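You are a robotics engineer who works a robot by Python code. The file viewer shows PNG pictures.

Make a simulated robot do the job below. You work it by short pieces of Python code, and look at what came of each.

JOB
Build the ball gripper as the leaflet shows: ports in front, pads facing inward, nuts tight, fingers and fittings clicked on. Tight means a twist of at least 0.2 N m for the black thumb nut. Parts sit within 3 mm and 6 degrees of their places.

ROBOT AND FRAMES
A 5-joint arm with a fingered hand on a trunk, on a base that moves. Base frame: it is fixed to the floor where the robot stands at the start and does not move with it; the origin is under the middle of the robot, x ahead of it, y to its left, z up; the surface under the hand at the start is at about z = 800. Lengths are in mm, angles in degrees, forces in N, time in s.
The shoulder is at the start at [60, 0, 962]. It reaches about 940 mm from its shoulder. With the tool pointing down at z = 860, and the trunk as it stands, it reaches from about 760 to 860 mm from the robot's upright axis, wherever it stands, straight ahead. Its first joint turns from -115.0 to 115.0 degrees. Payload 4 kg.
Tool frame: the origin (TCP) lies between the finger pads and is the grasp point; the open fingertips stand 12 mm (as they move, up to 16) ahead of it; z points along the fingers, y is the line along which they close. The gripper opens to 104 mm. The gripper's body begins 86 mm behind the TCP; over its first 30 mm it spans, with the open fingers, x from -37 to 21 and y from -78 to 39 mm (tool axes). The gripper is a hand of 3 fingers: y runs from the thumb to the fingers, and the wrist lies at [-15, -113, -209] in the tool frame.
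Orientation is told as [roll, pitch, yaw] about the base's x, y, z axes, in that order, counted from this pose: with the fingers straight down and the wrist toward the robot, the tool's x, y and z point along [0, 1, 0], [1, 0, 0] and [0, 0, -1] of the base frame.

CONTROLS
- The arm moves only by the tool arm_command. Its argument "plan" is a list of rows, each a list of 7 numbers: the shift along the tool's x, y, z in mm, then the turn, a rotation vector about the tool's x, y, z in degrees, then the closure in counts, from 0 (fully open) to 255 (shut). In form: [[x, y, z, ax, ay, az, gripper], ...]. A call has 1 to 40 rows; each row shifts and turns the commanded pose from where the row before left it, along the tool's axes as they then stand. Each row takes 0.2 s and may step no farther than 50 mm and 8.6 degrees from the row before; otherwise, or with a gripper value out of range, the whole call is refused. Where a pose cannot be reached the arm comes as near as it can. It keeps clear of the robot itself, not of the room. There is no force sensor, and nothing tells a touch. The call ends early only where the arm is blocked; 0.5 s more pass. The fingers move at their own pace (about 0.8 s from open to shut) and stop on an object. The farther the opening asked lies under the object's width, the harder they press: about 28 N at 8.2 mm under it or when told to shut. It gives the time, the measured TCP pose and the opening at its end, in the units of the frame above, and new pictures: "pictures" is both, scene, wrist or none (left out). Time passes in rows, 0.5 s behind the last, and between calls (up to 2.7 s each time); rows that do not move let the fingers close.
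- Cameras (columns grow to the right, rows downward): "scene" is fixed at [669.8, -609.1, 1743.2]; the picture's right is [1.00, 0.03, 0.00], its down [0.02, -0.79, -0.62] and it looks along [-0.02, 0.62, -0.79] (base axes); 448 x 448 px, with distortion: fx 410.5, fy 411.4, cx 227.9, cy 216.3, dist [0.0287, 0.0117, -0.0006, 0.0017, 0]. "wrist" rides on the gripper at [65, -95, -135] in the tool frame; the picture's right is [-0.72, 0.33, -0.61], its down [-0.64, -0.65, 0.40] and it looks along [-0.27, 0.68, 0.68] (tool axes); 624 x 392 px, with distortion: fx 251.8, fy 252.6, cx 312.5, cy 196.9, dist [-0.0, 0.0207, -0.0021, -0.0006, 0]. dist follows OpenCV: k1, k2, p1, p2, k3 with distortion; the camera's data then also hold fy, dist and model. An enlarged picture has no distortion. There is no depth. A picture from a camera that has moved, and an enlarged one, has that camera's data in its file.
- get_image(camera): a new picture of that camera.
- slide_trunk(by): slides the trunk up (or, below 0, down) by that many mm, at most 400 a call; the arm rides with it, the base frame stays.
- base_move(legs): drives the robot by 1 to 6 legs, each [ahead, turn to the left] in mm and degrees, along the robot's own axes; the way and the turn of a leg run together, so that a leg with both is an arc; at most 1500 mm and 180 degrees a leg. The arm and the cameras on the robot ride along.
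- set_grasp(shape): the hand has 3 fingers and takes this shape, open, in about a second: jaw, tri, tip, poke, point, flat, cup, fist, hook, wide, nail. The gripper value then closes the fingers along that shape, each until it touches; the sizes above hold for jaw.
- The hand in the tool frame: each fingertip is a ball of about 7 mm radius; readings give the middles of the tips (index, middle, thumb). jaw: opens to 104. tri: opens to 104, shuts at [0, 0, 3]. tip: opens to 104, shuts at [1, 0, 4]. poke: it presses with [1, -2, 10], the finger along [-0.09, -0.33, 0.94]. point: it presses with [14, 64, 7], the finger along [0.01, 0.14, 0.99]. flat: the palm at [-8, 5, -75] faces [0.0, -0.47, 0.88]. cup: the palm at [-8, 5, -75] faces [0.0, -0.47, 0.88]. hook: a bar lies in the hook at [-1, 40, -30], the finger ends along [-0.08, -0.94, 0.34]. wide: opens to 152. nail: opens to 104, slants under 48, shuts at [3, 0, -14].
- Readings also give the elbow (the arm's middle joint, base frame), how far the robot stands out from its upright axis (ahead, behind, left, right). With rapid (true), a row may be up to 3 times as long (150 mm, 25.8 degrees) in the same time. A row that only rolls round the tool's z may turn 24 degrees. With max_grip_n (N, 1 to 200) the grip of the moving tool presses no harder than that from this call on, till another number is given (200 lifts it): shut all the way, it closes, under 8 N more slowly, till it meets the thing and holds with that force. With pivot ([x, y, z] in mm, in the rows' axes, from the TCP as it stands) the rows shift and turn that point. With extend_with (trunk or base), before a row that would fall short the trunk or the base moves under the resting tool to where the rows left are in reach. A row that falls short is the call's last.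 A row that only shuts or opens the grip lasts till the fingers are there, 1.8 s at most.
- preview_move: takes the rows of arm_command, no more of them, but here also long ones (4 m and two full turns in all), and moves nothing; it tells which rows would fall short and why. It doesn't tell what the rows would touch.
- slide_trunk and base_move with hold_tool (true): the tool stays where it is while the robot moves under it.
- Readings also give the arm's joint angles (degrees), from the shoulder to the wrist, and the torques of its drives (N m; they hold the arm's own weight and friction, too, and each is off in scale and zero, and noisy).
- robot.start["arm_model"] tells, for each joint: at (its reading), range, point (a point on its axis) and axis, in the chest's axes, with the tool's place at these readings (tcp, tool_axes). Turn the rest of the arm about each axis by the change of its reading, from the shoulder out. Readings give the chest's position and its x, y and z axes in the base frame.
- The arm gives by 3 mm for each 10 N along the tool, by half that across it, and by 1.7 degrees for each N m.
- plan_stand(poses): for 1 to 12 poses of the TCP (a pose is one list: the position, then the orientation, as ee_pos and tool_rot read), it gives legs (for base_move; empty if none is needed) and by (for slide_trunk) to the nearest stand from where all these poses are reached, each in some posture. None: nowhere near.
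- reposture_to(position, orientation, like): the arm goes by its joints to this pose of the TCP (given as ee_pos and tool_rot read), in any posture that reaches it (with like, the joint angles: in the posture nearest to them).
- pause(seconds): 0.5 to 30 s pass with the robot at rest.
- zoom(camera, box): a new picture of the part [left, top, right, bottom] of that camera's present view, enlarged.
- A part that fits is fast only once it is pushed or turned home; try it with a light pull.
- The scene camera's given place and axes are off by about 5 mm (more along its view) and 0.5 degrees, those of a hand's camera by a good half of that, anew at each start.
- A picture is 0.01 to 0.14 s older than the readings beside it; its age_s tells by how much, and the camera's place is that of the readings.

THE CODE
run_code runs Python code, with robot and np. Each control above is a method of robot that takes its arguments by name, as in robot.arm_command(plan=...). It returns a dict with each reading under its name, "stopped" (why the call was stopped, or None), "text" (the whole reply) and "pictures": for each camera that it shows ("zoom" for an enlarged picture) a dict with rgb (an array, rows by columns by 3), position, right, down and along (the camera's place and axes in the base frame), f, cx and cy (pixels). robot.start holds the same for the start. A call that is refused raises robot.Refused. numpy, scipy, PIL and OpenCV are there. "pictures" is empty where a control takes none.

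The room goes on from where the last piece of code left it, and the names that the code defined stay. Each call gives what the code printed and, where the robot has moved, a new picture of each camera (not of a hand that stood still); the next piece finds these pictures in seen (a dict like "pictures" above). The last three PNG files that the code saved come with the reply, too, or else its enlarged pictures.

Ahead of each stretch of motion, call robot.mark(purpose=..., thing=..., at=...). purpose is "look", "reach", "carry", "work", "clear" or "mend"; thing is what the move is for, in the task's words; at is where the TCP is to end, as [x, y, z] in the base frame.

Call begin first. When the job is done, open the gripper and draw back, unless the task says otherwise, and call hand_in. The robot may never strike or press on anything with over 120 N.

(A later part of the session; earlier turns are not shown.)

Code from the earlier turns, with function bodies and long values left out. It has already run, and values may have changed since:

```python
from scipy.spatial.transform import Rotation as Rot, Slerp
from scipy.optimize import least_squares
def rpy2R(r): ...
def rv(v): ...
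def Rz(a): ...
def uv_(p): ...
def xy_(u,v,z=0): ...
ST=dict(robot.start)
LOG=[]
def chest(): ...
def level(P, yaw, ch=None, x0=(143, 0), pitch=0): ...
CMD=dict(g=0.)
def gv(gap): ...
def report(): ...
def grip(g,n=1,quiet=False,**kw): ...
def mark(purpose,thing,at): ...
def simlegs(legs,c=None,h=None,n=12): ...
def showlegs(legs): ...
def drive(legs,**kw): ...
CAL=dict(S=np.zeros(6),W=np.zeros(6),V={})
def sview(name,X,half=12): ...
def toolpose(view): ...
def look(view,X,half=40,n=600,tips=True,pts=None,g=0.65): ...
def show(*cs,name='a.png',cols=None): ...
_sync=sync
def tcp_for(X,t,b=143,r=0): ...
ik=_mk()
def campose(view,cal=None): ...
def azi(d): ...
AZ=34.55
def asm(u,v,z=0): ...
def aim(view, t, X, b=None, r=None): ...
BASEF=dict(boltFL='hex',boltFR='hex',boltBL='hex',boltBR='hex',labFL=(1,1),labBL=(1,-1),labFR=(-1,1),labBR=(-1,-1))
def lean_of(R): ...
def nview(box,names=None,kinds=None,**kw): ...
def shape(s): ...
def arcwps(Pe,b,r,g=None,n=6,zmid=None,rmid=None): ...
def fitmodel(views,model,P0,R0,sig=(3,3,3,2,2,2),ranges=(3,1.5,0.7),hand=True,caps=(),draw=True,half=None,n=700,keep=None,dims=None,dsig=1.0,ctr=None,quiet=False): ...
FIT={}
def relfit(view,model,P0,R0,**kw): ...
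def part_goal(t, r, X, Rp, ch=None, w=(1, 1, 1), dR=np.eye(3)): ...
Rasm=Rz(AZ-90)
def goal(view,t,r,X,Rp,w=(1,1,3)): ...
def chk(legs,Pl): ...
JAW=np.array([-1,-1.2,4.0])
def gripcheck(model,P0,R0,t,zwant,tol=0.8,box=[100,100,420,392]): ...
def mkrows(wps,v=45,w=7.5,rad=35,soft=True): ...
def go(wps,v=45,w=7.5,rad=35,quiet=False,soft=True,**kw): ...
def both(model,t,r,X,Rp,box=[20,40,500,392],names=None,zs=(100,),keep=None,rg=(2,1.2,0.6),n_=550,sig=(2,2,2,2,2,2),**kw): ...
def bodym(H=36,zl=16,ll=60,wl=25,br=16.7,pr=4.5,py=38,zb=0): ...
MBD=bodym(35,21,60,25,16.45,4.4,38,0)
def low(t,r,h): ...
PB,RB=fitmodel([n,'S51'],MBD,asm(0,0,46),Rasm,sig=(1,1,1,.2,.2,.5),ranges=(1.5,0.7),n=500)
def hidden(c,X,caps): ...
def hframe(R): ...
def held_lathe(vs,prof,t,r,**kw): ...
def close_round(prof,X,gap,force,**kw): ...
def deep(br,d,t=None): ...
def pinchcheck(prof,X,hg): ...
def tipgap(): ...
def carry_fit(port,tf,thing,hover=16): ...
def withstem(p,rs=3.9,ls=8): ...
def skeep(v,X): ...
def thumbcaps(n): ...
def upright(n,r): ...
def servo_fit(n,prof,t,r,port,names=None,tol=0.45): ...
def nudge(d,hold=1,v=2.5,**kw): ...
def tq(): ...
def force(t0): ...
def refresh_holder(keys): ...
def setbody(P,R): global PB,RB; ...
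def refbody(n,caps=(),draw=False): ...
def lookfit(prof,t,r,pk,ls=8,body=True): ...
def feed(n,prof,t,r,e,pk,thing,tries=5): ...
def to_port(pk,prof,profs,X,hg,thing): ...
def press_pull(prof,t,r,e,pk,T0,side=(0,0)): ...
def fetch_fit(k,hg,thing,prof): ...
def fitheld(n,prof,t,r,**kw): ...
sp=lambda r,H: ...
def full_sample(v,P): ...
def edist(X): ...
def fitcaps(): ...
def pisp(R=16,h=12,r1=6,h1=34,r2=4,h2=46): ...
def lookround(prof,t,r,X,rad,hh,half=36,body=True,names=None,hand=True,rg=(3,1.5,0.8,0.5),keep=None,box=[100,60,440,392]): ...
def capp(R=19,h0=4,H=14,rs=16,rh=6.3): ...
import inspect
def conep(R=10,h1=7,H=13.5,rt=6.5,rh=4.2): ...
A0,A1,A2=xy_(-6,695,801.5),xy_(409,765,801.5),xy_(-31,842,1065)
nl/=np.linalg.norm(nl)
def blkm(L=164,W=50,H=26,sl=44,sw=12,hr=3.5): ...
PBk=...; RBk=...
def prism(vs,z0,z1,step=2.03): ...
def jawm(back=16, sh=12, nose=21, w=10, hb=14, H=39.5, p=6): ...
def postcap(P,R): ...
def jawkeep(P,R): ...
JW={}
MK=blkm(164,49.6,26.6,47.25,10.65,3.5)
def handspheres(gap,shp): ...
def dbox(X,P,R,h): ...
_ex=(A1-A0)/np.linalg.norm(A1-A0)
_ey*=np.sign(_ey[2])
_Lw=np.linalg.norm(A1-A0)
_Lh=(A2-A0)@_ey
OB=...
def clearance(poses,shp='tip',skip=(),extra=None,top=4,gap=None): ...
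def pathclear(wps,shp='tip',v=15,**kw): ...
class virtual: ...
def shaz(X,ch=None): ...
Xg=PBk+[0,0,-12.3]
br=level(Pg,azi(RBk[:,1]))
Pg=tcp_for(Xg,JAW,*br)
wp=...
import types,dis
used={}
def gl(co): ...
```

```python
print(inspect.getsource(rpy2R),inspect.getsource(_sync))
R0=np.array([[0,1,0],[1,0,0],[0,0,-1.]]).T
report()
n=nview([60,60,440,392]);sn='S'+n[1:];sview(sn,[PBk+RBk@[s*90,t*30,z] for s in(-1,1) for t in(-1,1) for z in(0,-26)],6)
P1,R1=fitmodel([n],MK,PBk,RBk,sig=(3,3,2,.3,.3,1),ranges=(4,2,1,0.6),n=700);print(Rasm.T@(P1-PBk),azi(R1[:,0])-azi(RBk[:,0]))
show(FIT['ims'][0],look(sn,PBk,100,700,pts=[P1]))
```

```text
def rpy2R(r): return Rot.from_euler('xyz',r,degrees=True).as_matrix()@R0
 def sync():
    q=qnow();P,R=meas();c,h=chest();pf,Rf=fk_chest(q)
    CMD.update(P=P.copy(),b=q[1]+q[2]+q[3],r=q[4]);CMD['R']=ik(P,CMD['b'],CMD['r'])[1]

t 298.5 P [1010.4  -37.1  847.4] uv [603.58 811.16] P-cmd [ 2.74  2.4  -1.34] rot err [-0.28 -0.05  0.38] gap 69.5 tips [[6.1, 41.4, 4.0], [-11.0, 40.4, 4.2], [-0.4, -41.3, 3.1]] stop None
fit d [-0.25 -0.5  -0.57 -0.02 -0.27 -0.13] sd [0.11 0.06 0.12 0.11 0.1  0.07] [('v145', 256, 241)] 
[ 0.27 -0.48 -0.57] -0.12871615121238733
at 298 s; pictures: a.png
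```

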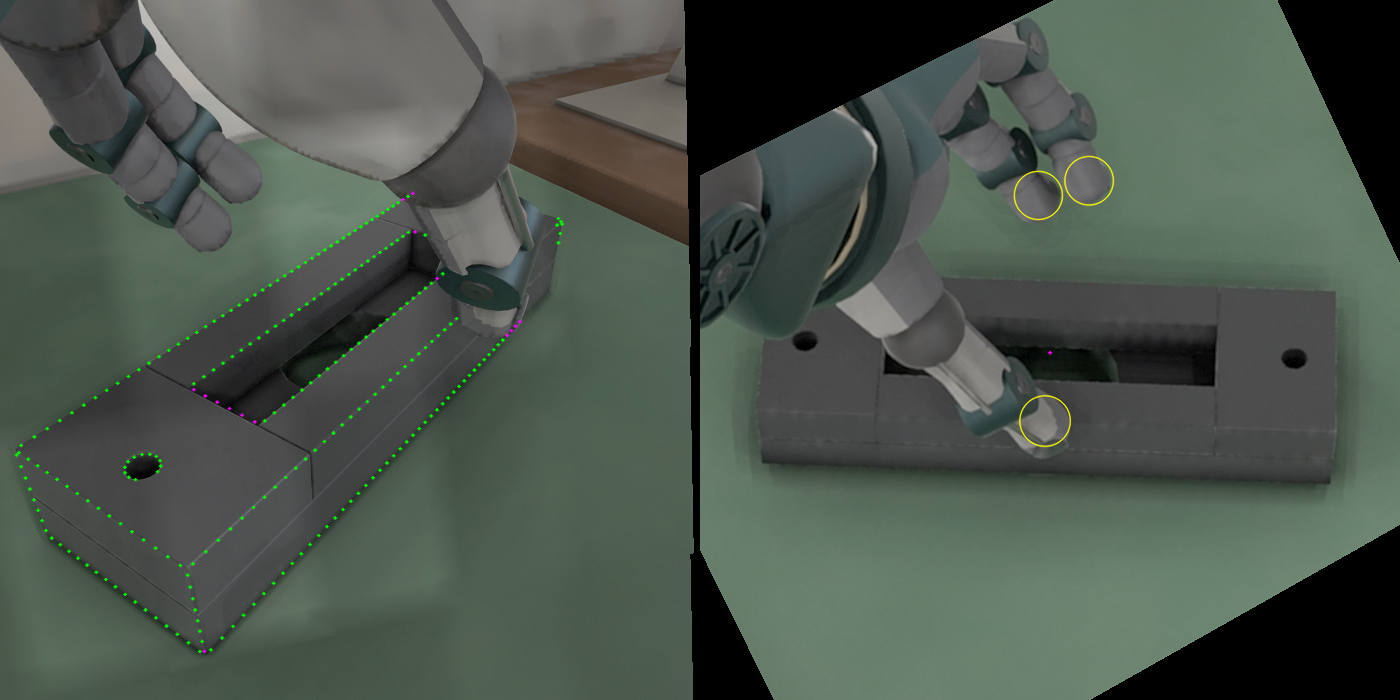

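```python
vFA=nview([220,0,360,95])
Xg=P1+[0,0,-12.0];br=level(CMD['P']-[0,0,30],azi(R1[:,1])-0.3)
Q=aim(n,JAW,Xg,*br)
go([(Q+[0,0,14],*br),(Q,*br)],v=14,rad=5)
n,tB,rB,gp=gripcheck(MK,P1,R1,JAW,-12,tol=1.6,box=[100,100,420,392])
vFA2=nview([220,0,380,95])
show(look(vFA,xy_(475,845,840),50,600,tips=False),look(vFA2,xy_(475,845,840),50,600,tips=False))
```

```text
t 299.8 P [1007.2  -39.7  819.7] uv [603.91 807.05] P-cmd [ 1.64  2.73 -0.72] rot err [-0.24  0.01  0.37] gap 69.5 tips [[6.1, 41.4, 4.0], [-11.0, 40.4, 4.2], [-0.5, -42.5, 3.9]] stop None
fit d [ 0.06  0.55  0.44  0.02 -0.03  0.02] sd [0.12 0.06 0.12 0.07 0.07 0.07] [('v147', 208, 192)] 
grip point [ -0.8   -0.3  -11.13] y axis [ 0.  1. -0.]
at 300 s; pictures: scene, wrist, a.png
```

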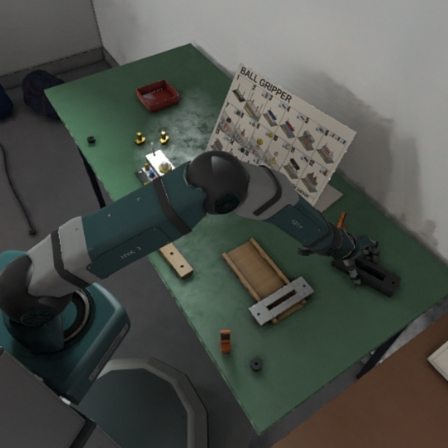

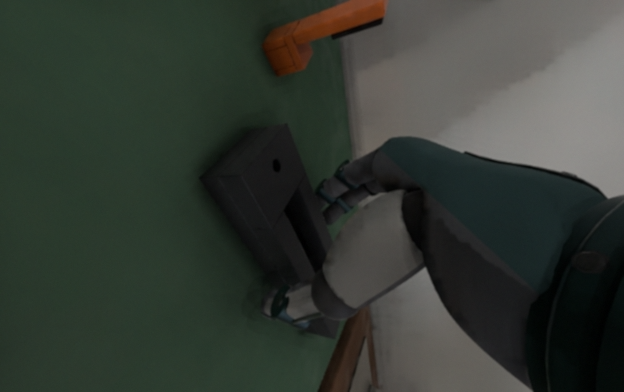

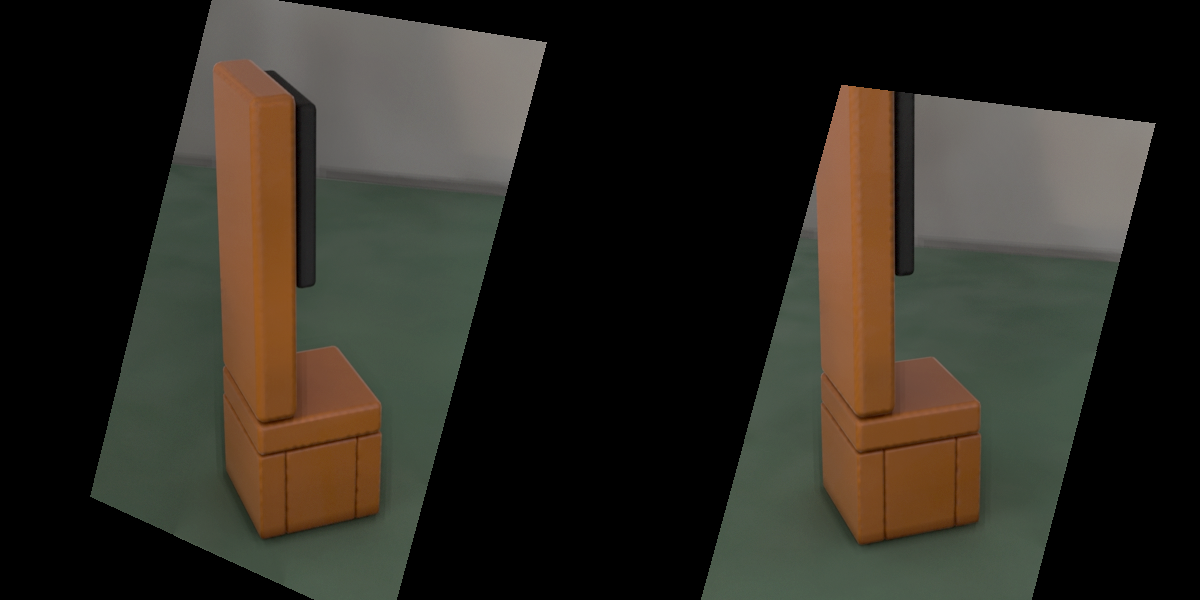

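```python
grip(255,max_grip_n=28)
n=nview([100,100,420,392]);tB,rB=relfit(n,MK,P1,R1,sig=(2,2,2,1,1,1),n=600);print(tB,rB.T@(JAW-tB))
P,R=toolpose(n);print('block tilt/yaw',Rot.from_matrix(R@rB@R1.T).as_rotvec(degrees=True))
rows,poses=None,None
Rtop=Rasm.copy();Xtop=asm(0,0,46.5+26.6)
def stand_for(t,r,X,Rp,rad,head,br=None):
    # chest position (at this heading) from which the held part is placed at X,Rp with arm radius rad
    br=br or (CMD['b'],CMD['r']);z=chest()[0][2];P=X-Rp@r.T@t
    def ch(a):c=P-Rz(AZ+a)@[rad,0,0]-Rz(AZ+head)@[60,0,0];c[2]=z;return c,AZ+head
    f=lambda x:[azi(Rp.T@(ik(P,*br,ch(x[0]))[1]@r)[:,0])]
    a=min((least_squares(f,[a0]) for a0 in(-60,0,60)),key=lambda s:s.cost).x[0];return ch(a),a
for rad in(620,660,700,740):
    ch_,a_=stand_for(tB,rB,Xtop,Rasm,rad,65);print(rad,round(a_,1),uv_(ch_[0]),'jawB',shaz(JW['jawB'][0],ch_),'leg',np.hypot(*(uv_(ch_[0])-[-590,390])).round())
print([ (l['clock'],uv_(np.array(l['chest position'])).round(),round(l['robot x, y, heading'][2]-AZ)) for l in LOG if 'stopped in leg 2' in l or (l.get('stopped'))])
seenpos=[]
for l in LOG:
    if 'chest position' in l:
        p_=tuple(uv_(np.array(l['chest position'])).round(-1).astype(int).tolist())+(round(l['robot x, y, heading'][2]-AZ),)
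        if not seenpos or np.abs(np.subtract(p_,seenpos[-1])).max()>12:seenpos.append(p_)
print(seenpos);print([l['stopped'] for l in LOG if l.get('stopped')])
```

```text
t 301.3 P [1007.1  -39.7  819.6] uv [603.85 806.96] P-cmd [ 1.54  2.73 -0.82] rot err [-0.24  0.01  0.37] gap 44.1 tips [[6.1, 28.2, 4.0], [-11.1, 28.6, 4.1], [0.1, -31.0, 3.0]] stop None
fit d [-1.1  -0.69  0.57  0.12  0.19  0.09] sd [0.14 0.06 0.12 0.1  0.12 0.07] [('v149', 220, 184)] 
[-7.33 -2.56 -5.46] [ -0.57   1.32 -11.37]
block tilt/yaw [0.12 0.19 0.09]
620 -35.6 [-247.85   -5.04] jawB (np.float64(-16.3), 614) leg 523.0
660 -35.6 [-270.42  -38.07] jawB (np.float64(-17.4), 652) leg 534.0
700 -35.5 [-292.99  -71.1 ] jawB (np.float64(-18.4), 690) leg 548.0
740 -35.4 [-315.57 -104.13] jawB (np.float64(-19.2), 729) leg 565.0
[(9.9, array([349., 105.]), -62)]
[(0, 0, -34), (350, 100, -62), (-160, 120, 0), (-160, 350, 0), (300, -50, 98), (-150, 350, -1), (260, -20, 98), (610, -10, 85), (-210, -10, 95), (240, 30, 96), (590, 0, 75), (440, 120, 30), (390, 200, 30), (460, 80, 30)]
["stopped in leg 2: the robot was blocked (the scanner: something stands in the base's way); the commanded pose is now the measured one"]
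at 301 s; pictures: scene, wrist, a.png
```

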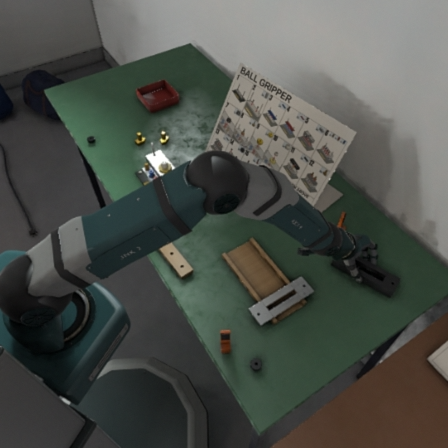

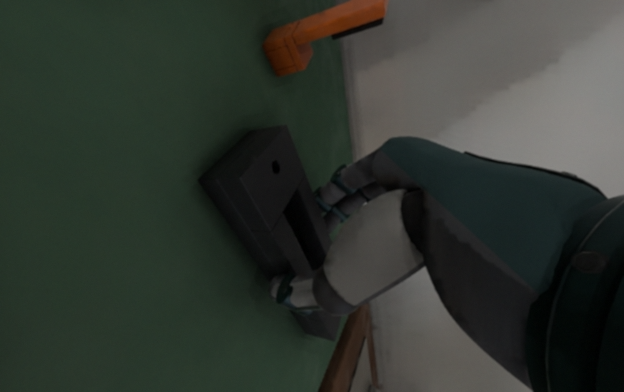

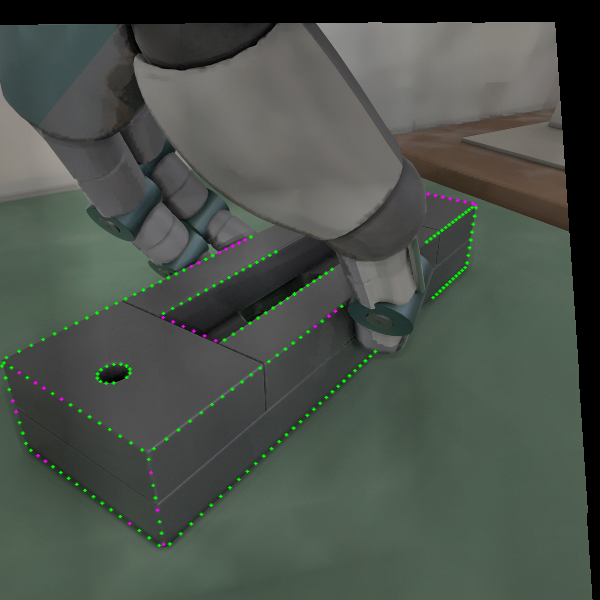

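```python
def two_arcs(ch2,L1):
    f=lambda x:np.r_[(simlegs([[L1,x[0]],[x[1],x[2]]],n=1)[-1][0]-ch2[0])[:2],5*(simlegs([[L1,x[0]],[x[1],x[2]]],n=1)[-1][1]-ch2[1])]
    return f
def solve_legs(ch2,L1,x0):
    x=least_squares(two_arcs(ch2,L1),x0).x;return [[float(L1),float(x[0])],[float(x[1]),float(x[2])]]
def boxpts(t,r,L,W,H):return np.array([t+r@[x,y,z] for x in np.linspace(-L/2,L/2,9) for y in(-W/2,0,W/2) for z in(0,-H)])
chD,a_=stand_for(tB,rB,Xtop,Rasm,655,68)
legs=solve_legs(chD,120,[95,650,-55]);print(legs)
c,h=chest();Sh=c+Rz(h)@[60,0,0];Pl=Sh+Rz(AZ-22)@[490,0,0];Pl[2]=975
P0=CMD['P'].copy();wp=[(P0+[0,0,60],),((P0+Pl)/2*[1,1,0]+[0,0,950],),(Pl,)]
pathclear(wp,'jaw',extra=boxpts(tB,rB,164,50,26.6),gap=46,skip=('table',));chk(legs,Pl)
mark('carry','black block',Xtop-[0,0,8])
go(wp,v=40)
n=nview([100,100,420,392]);P,R=toolpose(n);t2,r2=relfit(n,MK,P+R@tB,R@rB,sig=(2,2,2,3,3,3),n=600);print(t2,Rot.from_matrix(R@r2@rB.T@R.T).as_rotvec(degrees=True))
```

```text
[[120.0, 103.66076443281197], [672.1001125397001, -65.9038468047058]]
clearance [('fingA', (39.0, 'prox0')), ('cover', (71.1, 'cam')), ('leaflet', (118.5, 'part')), ('fingB', (154.0, 'part'))]
max v chest 343.0 column 343.0
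hand [(271, 606), (-25, 431), (-170, 119), (-308, 194), (-408, 314), (-455, 463)]
end [-266.34  -31.06] heading 68.0 shoulder [-321.98   -8.58]
t 304.0 P [ 827.7 -173.2  971.2] uv [612.06 583.49] P-cmd [ 0.35  3.04 -3.8 ] rot err [-0.09  0.05  0.33] gap 38.1 tips [[6.1, 28.2, 4.0], [-11.0, 28.1, 3.3], [-0.1, -30.2, 3.2]] stop None
fit d [ 0.65 -0.07 -0.33  0.73  0.88  0.1 ] sd [0.12 0.05 0.1  0.09 0.12 0.06] [('v150', 219, 206)] 
[-7.62 -2.19 -4.91] [0.73 0.88 0.1 ]
at 304 s; pictures: scene, wrist, a.png
```

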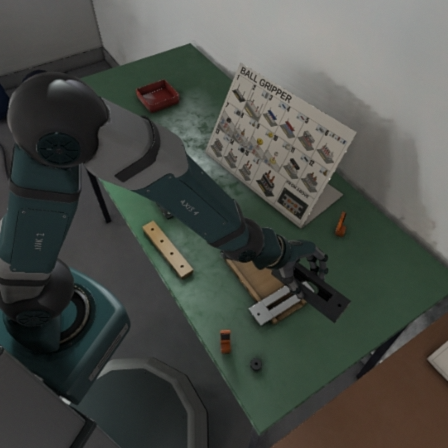

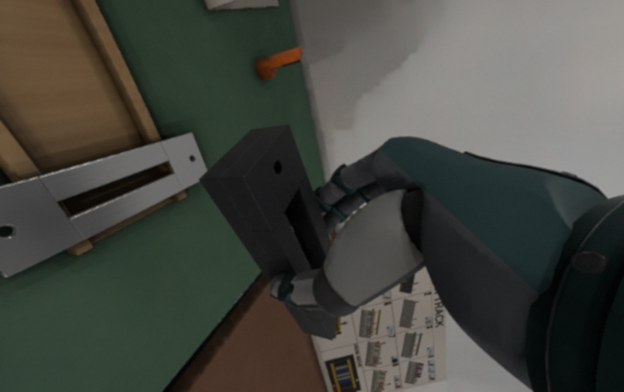

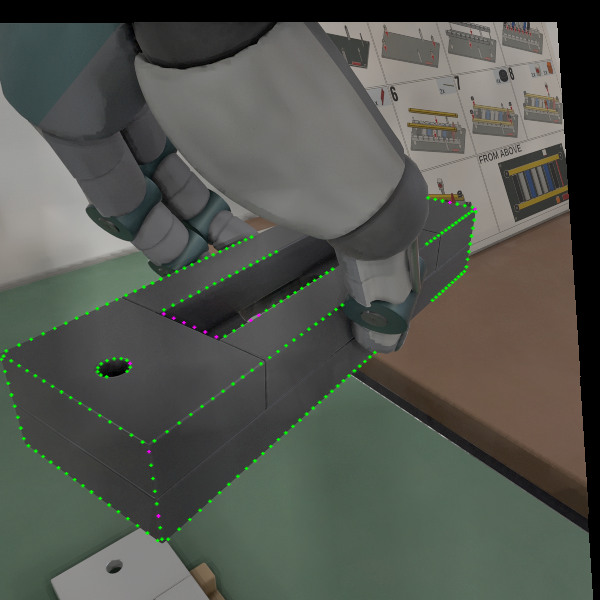

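```python
vCOV=nview([0,120,215,285])
tB,rB=t2,r2;brB=upright(n,rB);print(brB)
chD,a_=stand_for(tB,rB,Xtop,Rasm,655,68,br=tuple(brB));print(a_,uv_(chD[0]))
legs=solve_legs(chD,30,[95,700,-55]);print(legs);showlegs(legs)
drive(legs)
c,h=chest();print(uv_(c-chD[0]))
Q,x,e=part_goal(tB,rB,Xtop,Rasm,None,(1,1,0.01));print(x,Rasm.T@e,ik(Q,*x)[0])
```

```text
[132.75 -46.18]
-36.76251810041508 [-277.69  -23.4 ]
[[30.0, 98.30768469673615], [754.7665626482725, -60.55076706863946]]
max v chest 328.0 column 328.0
hand [(309, 591), (47, 433), (-88, 159), (-249, 215), (-380, 324), (-466, 471)]
end [-277.69  -23.4 ] heading 68.0 shoulder [-333.32   -0.92]
base [-290.6   -13.83] 1132.8 heading 67.64
t 312.8 P [124.  669.1 971.3] uv [-480.77  481.59] P-cmd [0. 0. 0.] rot err [ 0.01 -0.   -0.14] gap 38.4 tips [[6.1, 28.2, 4.0], [-10.5, 28.0, 3.1], [0.3, -30.6, 2.4]] stop None
[-12.91   9.57]
[132.78 -46.25] [-0.   -0.   -1.37] [104.51  44.54  98.88 -10.64 -46.25]
at 313 s; pictures: scene, wrist, a.png
```

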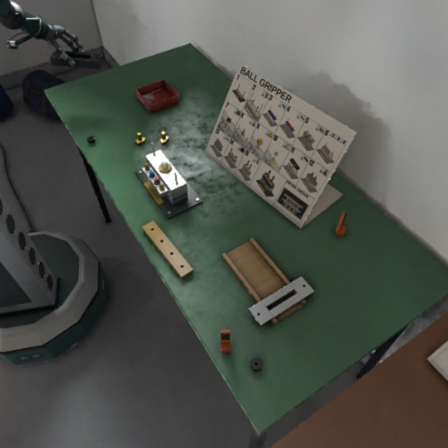

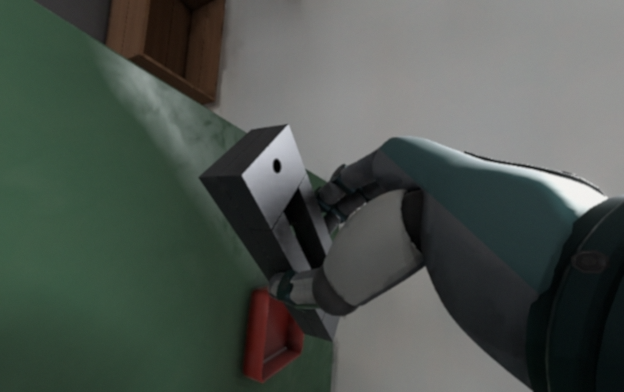

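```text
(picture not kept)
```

```python
HB=26.6
c,h=chest();fw=Rz(h)@[1,0,0]
Q,x,e=part_goal(low(tB,rB,HB),rB,asm(0,0,108)+fw*16,Rasm,None,(1,1,0.01));Q=Q+[0,0,2]
wp=arcwps(Q+[0,0,10],*x,n=6,zmid=975)[:-1]+[(Q+[0,0,8],*x),(Q,*x)]
if pathclear(wp,'jaw',extra=boxpts(tB,rB,164,50,26.6),gap=46)>8:
    go(wp,v=42)
    NB=['boltFL','boltFR','labFL','labBL','labFR','labBR','pB','pR','studL']
    n,tB,rB,e,a=both(MK,tB,rB,asm(0,0,108+HB),Rasm,box=[10,40,460,392],names=NB)
```

```text
clearance [('studR', (16.3, 'part')), ('studL', (16.6, 'part')), ('cone', (37.0, 'part')), ('ports', (61.3, 'part'))]
t 317.2 P [461.1 262.6 964.4] uv [ 45.22 528.7 ] P-cmd [-0.24 -1.76  0.75] rot err [ 0.06 -0.06 -0.18] gap 38.6 tips [[5.7, 26.8, 4.1], [-10.1, 27.2, 2.8], [0.8, -30.7, 2.9]] stop None
resect [-0.15 -0.82 -0.12 -0.06 -0.1   0.04] {'boltFR': 0.3, 'labFL': 0.02, 'labBL': 0.14, 'labFR': 0.08, 'labBR': 2.86, 'pB': 0.19, 'pR': 0.18, 'studL': 1.65}
fit d [ 0.51  0.32  0.07 -0.76 -1.21 -0.28] sd [0.05 0.06 0.06 0.07 0.11 0.05] [('v152', 219, 135), ('S152', 248, 177)] 
v152 part error uvz [-13.15   4.99   2.38] rot [ 0.76 -1.39 -0.42]
at 317 s; pictures: scene, wrist, a.png
```

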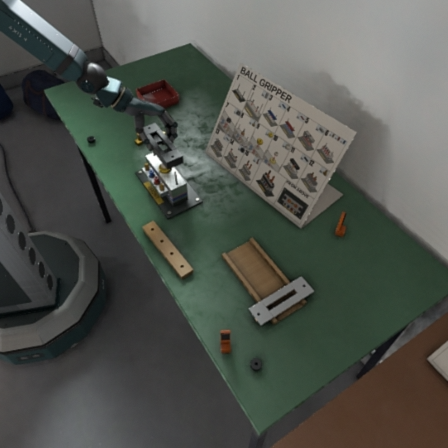

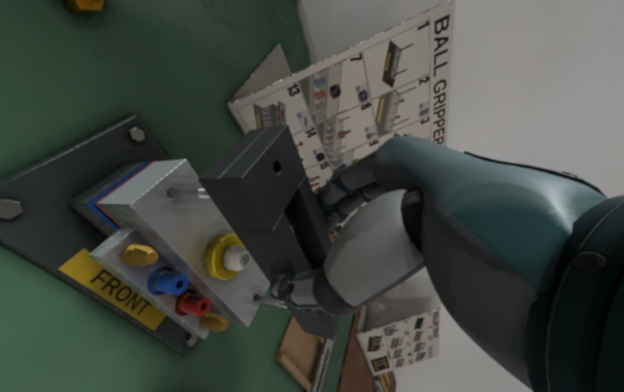

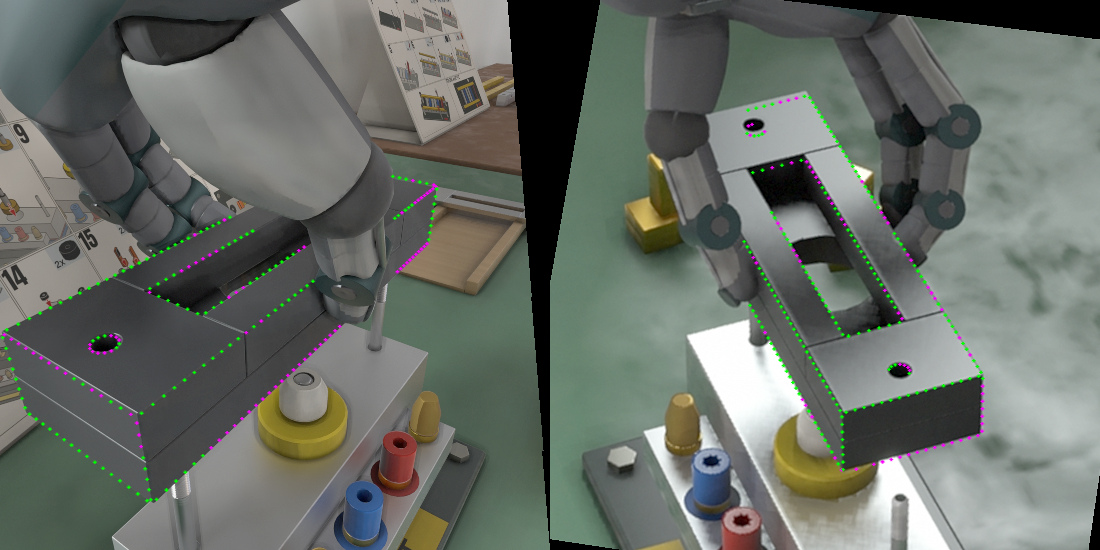

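```python
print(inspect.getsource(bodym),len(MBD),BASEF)
def boxhid(c,X,P,R,lo,hi):
    o=R.T@(c-P);D=(X-c)@R;D=np.where(np.abs(D)<1e-9,1e-9,D);t1=(np.array(lo)-o)/D;t2=(np.array(hi)-o)/D
    tn=np.minimum(t1,t2).max(1);tf=np.maximum(t1,t2).min(1);return (tn<tf)&(tn<0.999)&(tf>0)
def studm(view,z0,z1):
    c=campose(view)[0];m=[]
    for s in(-70,70):
        a=asm(s,0,0);e=np.cross([0,0,1],c-a);e/=np.linalg.norm(e)
        for k in(-1,1):m+=[(RB.T@(a+e*k*2.95+[0,0,z]-PB),np.array([0,0,1.]),None) for z in np.arange(z0,z1,1.5)]
    return m
def resect_body(n,occ=(),z0=50,z1=76,draw=False,extra=[],rg=(1.5,0.8,0.5)):
    m=list(MBD)+studm(n,z0,z1)+list(extra);cp=[(asm(0,0,50),asm(0,0,52),20),(asm(0,0,60),asm(0,0,66),11)]+fitcaps()
    def k(v,X):
        c=campose(v)[0];Xw=PB+X@RB.T;ok=np.ones(len(X),bool)
        for o in occ:ok&=~boxhid(c,Xw,*o)
        return ok
    CAL['V'].pop(n,None)
    P,R=fitmodel([n],m,PB,RB,sig=(1,1,1,.12,.12,.12),ranges=rg,keep=k,caps=cp,draw=draw,n=700)
    Pt,Rt=toolpose(n);dR=RB@R.T;CAL['V'][n]=np.r_[PB+dR@(Pt-P)-Pt,Rot.from_matrix(dR).as_rotvec(degrees=True)];print('resect',CAL['V'][n])
P,R=toolpose(n);occ=[(P+R@tB,R@rB,(-84,-27,-29),(84,27,2))]
resect_body(n,occ,draw=True);im1=FIT['ims'][0]
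P,R=toolpose(n);sn='S'+n[1:]
for vs in([n],[sn]):
    Pq,Rq=fitmodel(vs,MK,P+R@tB,R@rB,sig=(2,2,2,2,2,2),ranges=(2,1.2,0.6),draw=False);print(vs,Rasm.T@(Pq-asm(0,0,108+HB)),Rasm.T@Rot.from_matrix(Rq@Rasm.T).as_rotvec(degrees=True))
Pq,Rq=fitmodel([n,sn],blkm,P+R@tB,R@rB,dims=[164,49.6,26.6,47.25,10.65,3.5],sig=(2,2,2,2,2,2),ranges=(2,1.2,0.6),n=700);print(Rasm.T@(Pq-asm(0,0,108+HB)),Rasm.T@Rot.from_matrix(Rq@Rasm.T).as_rotvec(degrees=True))
show(im1,*FIT['ims'],cols=2)
```

```text
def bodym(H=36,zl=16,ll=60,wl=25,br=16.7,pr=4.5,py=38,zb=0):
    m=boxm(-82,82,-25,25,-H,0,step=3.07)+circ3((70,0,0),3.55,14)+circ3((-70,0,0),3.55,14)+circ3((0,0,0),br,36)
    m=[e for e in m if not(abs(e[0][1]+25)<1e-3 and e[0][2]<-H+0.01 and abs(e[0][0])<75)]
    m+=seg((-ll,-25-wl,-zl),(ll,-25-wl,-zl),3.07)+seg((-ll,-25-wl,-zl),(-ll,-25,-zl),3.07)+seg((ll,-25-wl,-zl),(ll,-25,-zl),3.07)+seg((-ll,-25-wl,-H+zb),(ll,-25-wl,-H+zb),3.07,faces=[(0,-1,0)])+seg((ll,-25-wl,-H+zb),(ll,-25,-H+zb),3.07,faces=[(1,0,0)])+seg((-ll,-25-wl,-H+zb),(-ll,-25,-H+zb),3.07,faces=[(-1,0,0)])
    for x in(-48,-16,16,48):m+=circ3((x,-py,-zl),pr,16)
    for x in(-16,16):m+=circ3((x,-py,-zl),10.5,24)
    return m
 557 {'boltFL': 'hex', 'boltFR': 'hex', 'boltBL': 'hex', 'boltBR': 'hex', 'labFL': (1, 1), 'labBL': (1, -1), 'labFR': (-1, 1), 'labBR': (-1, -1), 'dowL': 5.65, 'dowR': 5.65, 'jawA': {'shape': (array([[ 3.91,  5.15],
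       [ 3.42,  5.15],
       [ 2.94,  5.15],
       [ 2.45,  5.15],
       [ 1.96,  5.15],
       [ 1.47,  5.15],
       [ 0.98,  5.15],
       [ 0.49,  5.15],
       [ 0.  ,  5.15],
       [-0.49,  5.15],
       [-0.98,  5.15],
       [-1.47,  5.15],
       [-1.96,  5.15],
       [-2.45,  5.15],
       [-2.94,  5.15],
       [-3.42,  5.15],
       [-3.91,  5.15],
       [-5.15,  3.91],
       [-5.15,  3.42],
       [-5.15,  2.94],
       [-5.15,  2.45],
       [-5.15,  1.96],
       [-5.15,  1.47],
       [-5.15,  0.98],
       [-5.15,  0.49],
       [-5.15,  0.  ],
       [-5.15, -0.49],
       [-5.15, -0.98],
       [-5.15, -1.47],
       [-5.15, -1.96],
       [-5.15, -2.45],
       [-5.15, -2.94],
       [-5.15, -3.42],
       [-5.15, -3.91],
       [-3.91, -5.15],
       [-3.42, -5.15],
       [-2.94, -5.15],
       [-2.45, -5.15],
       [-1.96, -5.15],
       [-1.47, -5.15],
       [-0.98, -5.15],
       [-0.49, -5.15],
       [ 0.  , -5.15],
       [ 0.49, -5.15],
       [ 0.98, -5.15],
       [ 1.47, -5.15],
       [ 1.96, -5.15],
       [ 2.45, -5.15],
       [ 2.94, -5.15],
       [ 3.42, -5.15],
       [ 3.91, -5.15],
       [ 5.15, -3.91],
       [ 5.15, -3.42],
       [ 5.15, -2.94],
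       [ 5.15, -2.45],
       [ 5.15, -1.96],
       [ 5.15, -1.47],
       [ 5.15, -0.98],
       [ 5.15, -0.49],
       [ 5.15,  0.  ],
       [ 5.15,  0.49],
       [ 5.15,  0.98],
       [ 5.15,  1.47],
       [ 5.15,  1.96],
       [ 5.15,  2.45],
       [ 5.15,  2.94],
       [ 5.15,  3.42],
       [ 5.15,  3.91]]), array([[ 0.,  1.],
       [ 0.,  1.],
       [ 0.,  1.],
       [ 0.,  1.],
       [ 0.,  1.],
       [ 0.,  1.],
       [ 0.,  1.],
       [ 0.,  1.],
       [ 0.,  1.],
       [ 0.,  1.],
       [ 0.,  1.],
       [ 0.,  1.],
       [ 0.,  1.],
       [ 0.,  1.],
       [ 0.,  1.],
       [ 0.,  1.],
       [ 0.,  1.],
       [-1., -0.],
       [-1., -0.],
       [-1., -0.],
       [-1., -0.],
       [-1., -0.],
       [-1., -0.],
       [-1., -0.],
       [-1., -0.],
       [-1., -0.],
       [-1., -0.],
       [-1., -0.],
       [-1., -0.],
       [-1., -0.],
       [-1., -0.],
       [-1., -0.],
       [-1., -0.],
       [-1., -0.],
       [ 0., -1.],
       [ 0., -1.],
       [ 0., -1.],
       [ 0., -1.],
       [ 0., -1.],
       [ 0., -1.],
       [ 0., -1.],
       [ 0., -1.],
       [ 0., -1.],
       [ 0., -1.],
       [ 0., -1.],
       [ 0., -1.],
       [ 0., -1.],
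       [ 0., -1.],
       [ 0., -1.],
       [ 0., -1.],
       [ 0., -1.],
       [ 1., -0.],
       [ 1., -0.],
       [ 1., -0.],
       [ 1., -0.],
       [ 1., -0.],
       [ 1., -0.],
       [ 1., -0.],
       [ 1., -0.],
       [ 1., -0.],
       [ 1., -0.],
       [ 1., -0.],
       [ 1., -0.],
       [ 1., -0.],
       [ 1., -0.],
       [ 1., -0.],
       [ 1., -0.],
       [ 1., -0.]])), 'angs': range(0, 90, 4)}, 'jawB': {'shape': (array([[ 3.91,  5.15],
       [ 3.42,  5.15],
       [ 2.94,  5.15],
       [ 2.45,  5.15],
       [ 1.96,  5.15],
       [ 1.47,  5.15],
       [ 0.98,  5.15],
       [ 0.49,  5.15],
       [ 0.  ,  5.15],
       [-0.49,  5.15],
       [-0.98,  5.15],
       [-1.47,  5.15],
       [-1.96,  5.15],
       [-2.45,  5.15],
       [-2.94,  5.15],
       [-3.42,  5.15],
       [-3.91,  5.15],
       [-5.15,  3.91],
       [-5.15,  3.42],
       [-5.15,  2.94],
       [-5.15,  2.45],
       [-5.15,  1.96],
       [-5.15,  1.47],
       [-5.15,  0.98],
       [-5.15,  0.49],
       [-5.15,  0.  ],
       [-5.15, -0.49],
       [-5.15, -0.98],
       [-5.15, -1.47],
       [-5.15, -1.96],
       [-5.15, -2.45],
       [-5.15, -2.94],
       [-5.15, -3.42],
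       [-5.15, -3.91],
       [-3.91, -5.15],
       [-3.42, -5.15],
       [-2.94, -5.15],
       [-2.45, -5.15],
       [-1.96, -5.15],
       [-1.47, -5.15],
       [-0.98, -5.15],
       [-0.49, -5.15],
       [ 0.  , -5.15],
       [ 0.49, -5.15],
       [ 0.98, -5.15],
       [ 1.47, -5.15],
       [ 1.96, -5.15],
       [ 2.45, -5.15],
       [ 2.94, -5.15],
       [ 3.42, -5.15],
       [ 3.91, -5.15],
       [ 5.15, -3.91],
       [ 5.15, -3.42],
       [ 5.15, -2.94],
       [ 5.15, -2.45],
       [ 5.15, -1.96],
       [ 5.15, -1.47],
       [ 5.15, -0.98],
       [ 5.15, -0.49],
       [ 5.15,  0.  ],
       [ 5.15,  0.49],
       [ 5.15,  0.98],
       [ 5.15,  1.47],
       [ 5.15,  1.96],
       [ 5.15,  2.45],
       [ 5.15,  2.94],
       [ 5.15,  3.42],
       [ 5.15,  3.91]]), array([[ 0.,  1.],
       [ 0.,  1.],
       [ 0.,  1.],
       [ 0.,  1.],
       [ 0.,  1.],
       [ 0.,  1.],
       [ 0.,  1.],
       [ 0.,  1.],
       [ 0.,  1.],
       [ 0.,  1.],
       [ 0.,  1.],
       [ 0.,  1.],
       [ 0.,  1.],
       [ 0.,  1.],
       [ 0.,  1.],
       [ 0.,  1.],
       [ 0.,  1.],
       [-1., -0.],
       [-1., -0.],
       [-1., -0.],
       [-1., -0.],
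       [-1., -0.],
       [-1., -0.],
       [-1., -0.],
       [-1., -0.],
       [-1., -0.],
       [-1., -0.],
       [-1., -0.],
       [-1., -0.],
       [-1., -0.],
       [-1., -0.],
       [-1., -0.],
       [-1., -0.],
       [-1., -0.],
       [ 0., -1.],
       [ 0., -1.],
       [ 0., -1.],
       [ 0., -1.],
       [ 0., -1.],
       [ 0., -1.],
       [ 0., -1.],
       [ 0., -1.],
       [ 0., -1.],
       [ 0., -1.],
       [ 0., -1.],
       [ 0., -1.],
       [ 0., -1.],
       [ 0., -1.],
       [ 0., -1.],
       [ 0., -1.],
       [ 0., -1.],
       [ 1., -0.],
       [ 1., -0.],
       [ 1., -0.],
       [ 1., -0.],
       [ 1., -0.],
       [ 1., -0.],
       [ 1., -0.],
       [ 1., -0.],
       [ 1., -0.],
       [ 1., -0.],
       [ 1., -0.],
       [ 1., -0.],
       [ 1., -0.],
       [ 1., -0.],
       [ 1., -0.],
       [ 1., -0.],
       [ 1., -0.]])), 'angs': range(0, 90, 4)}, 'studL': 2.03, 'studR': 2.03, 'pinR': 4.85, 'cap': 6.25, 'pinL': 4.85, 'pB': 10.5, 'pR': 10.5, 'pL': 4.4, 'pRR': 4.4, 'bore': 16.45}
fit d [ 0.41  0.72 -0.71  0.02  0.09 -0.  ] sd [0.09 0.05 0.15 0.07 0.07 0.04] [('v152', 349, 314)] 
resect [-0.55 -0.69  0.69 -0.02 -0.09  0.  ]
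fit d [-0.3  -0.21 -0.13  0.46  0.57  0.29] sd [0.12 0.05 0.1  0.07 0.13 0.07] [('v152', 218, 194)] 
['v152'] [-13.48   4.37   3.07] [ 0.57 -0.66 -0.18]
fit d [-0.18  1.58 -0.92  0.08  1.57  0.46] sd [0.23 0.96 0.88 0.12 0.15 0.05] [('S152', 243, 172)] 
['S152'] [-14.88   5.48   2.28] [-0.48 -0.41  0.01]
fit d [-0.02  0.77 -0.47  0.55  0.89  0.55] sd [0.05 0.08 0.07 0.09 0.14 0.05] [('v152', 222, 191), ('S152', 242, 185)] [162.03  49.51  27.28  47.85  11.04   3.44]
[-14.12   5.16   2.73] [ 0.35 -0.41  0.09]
at 317 s; pictures: a.png
```

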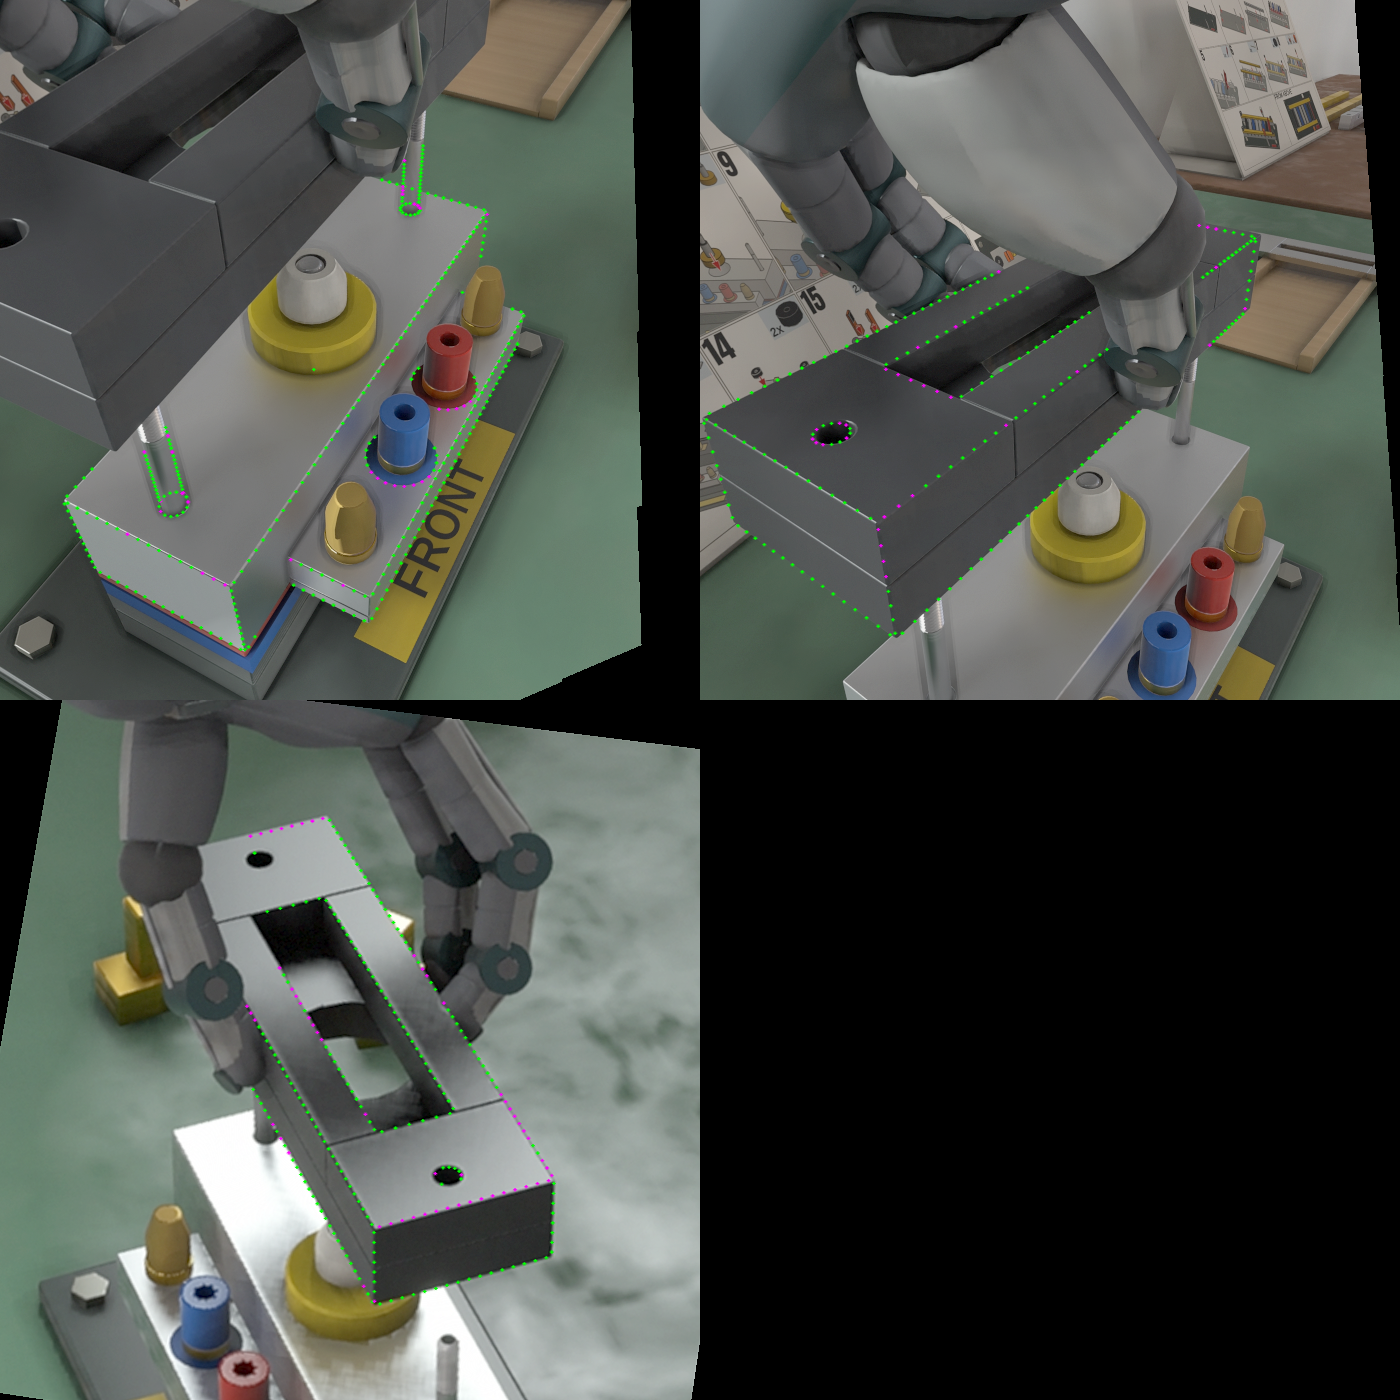

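```python
MK=blkm(164,49.6,27.0,47.3,10.8,3.5);HB=27.0
def lookB(z,H=None,model=None,draw=True,box=[10,40,460,392],rg=(2,1.2,0.6),keep=None):
    global tB,rB
    model=model or MK;H=H or HB
    n=nview(box);sn='S'+n[1:];P,R=toolpose(n);sview(sn,[P+R@(tB+rB@[s*90,0,dz]) for s in(-1,1) for dz in(10,-35)],8)
    resect_body(n,[(P+R@tB,R@rB,(-84,-27,-H-2),(84,27,2))],z1=max(53,min(76,z-2)))
    P,R=toolpose(n);out=[]
    for vs in([n],[sn],[n,sn]):
        Pq,Rq=fitmodel(vs,model,P+R@tB,R@rB,sig=(2,2,2,2,2,2) if len(vs)>1 or vs[0]==n else (1,1,0.3,0.5,0.5,2),ranges=rg,draw=len(vs)>1 and draw,n=650,quiet=len(vs)<2,keep=keep)
        e=Rasm.T@(Pq+Rq@[0,0,-H]-asm(0,0,z));a=Rasm.T@Rot.from_matrix(Rq@Rasm.T).as_rotvec(degrees=True);print(vs,'bottom err',e,'rot',a)
    tB,rB=R.T@(Pq-P),R.T@Rq;return n,e,a
drive([[-14.6,0]])
n,e,a=lookB(110)
```

```text
base [-276.34  -20.98] 1131.9 heading 67.57
t 318.2 P [464.5 248.  965.3] uv [ 59.17 523.22] P-cmd [0. 0. 0.] rot err [ 0.03  0.12 -0.3 ] gap 38.6 tips [[5.7, 26.8, 4.1], [-10.1, 27.2, 2.8], [1.8, -29.7, 2.2]] stop None
fit d [ 0.25  1.02  0.11 -0.03  0.09 -0.06] sd [0.08 0.04 0.13 0.07 0.07 0.04] [('v153', 351, 325)] 
resect [-0.38 -1.06 -0.11  0.03 -0.09  0.06]
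['v153'] bottom err [ 1.86 -1.09  0.36] rot [ 0.55 -0.77 -0.43]
['S153'] bottom err [ 0.91 -1.08  0.61] rot [-0.12 -0.5  -0.15]
fit d [ 0.12 -0.14 -0.21  0.28  0.29  0.08] sd [0.05 0.05 0.06 0.06 0.1  0.04] [('v153', 222, 183), ('S153', 253, 144)] 
['v153', 'S153'] bottom err [ 1.88 -1.    0.45] rot [ 0.69 -0.95 -0.49]
at 318 s; pictures: scene, wrist, a.png
```

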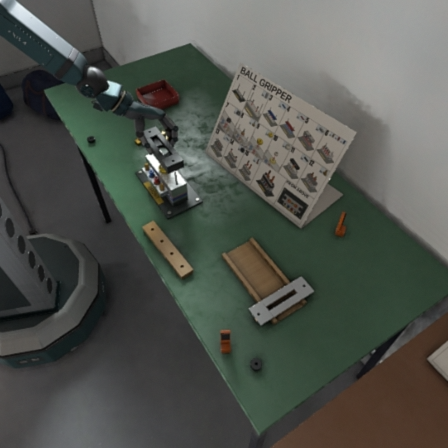

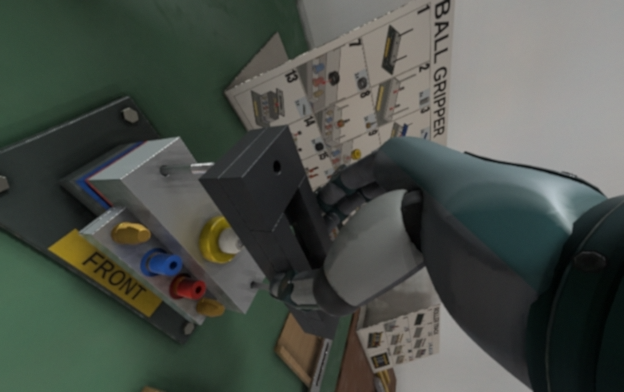

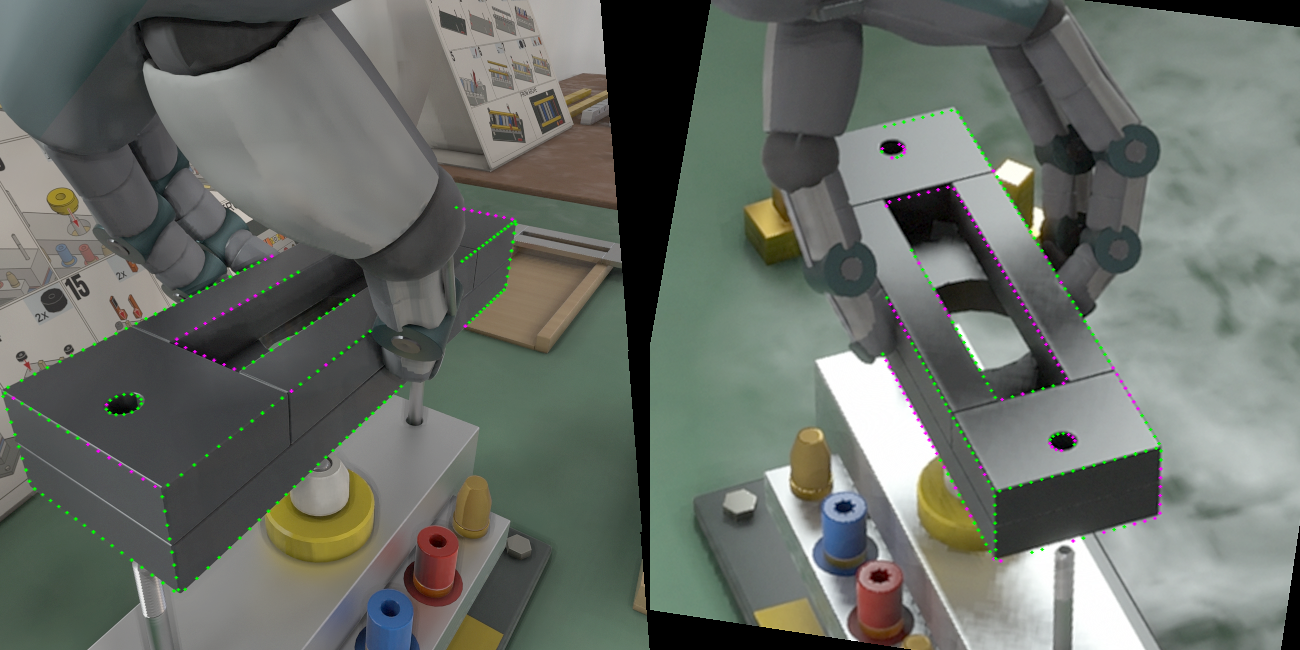

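```python
def setB(n,z,e,a,H=None):
    global tB,rB
    H=H or HB;P,R=toolpose(n);Rq=rv(Rasm@np.array(a))@Rasm;Pq=asm(0,0,z)+Rasm@np.array(e)+Rq@[0,0,H];tB,rB=R.T@(Pq-P),R.T@Rq
setB(n,110,(1.15,-1.05,0.45),(0.3,-0.65,-0.3))
Q,x=goal(n,low(tB,rB,HB),rB,asm(0,0,96),Rasm,(1,1,2))
go([(Q+[0,0,6],*x),(Q,*x)],v=5,rad=2)
n,e,a=lookB(96);T0=tq()
```

```text
goal [133.23 -46.43] left over rot [-0.3  -0.42 -0.13]
t 319.1 P [464.2 249.6 951.3] uv [ 57.68 523.88] P-cmd [-0.71  0.01  0.45] rot err [ 0.35 -0.04 -0.31] gap 38.6 tips [[5.7, 26.8, 4.1], [-10.1, 27.2, 2.8], [1.8, -29.7, 2.2]] stop None
fit d [-0.16  0.53  0.13  0.05  0.06  0.07] sd [0.08 0.04 0.13 0.07 0.07 0.04] [('v154', 311, 295)] 
resect [ 0.09 -0.47 -0.13 -0.05 -0.06 -0.07]
['v154'] bottom err [0.22 0.56 0.79] rot [ 0.25 -0.43 -0.3 ]
['S154'] bottom err [-0.8   0.64  0.83] rot [-0.71 -0.17 -0.03]
fit d [ 0.34 -0.5  -0.19  0.11 -0.56 -0.14] sd [0.05 0.05 0.05 0.06 0.1  0.04] [('v154', 222, 171), ('S154', 252, 137)] 
['v154', 'S154'] bottom err [0.29 0.84 0.71] rot [ 0.46 -0.54 -0.3 ]
at 319 s; pictures: scene, wrist, a.png
```

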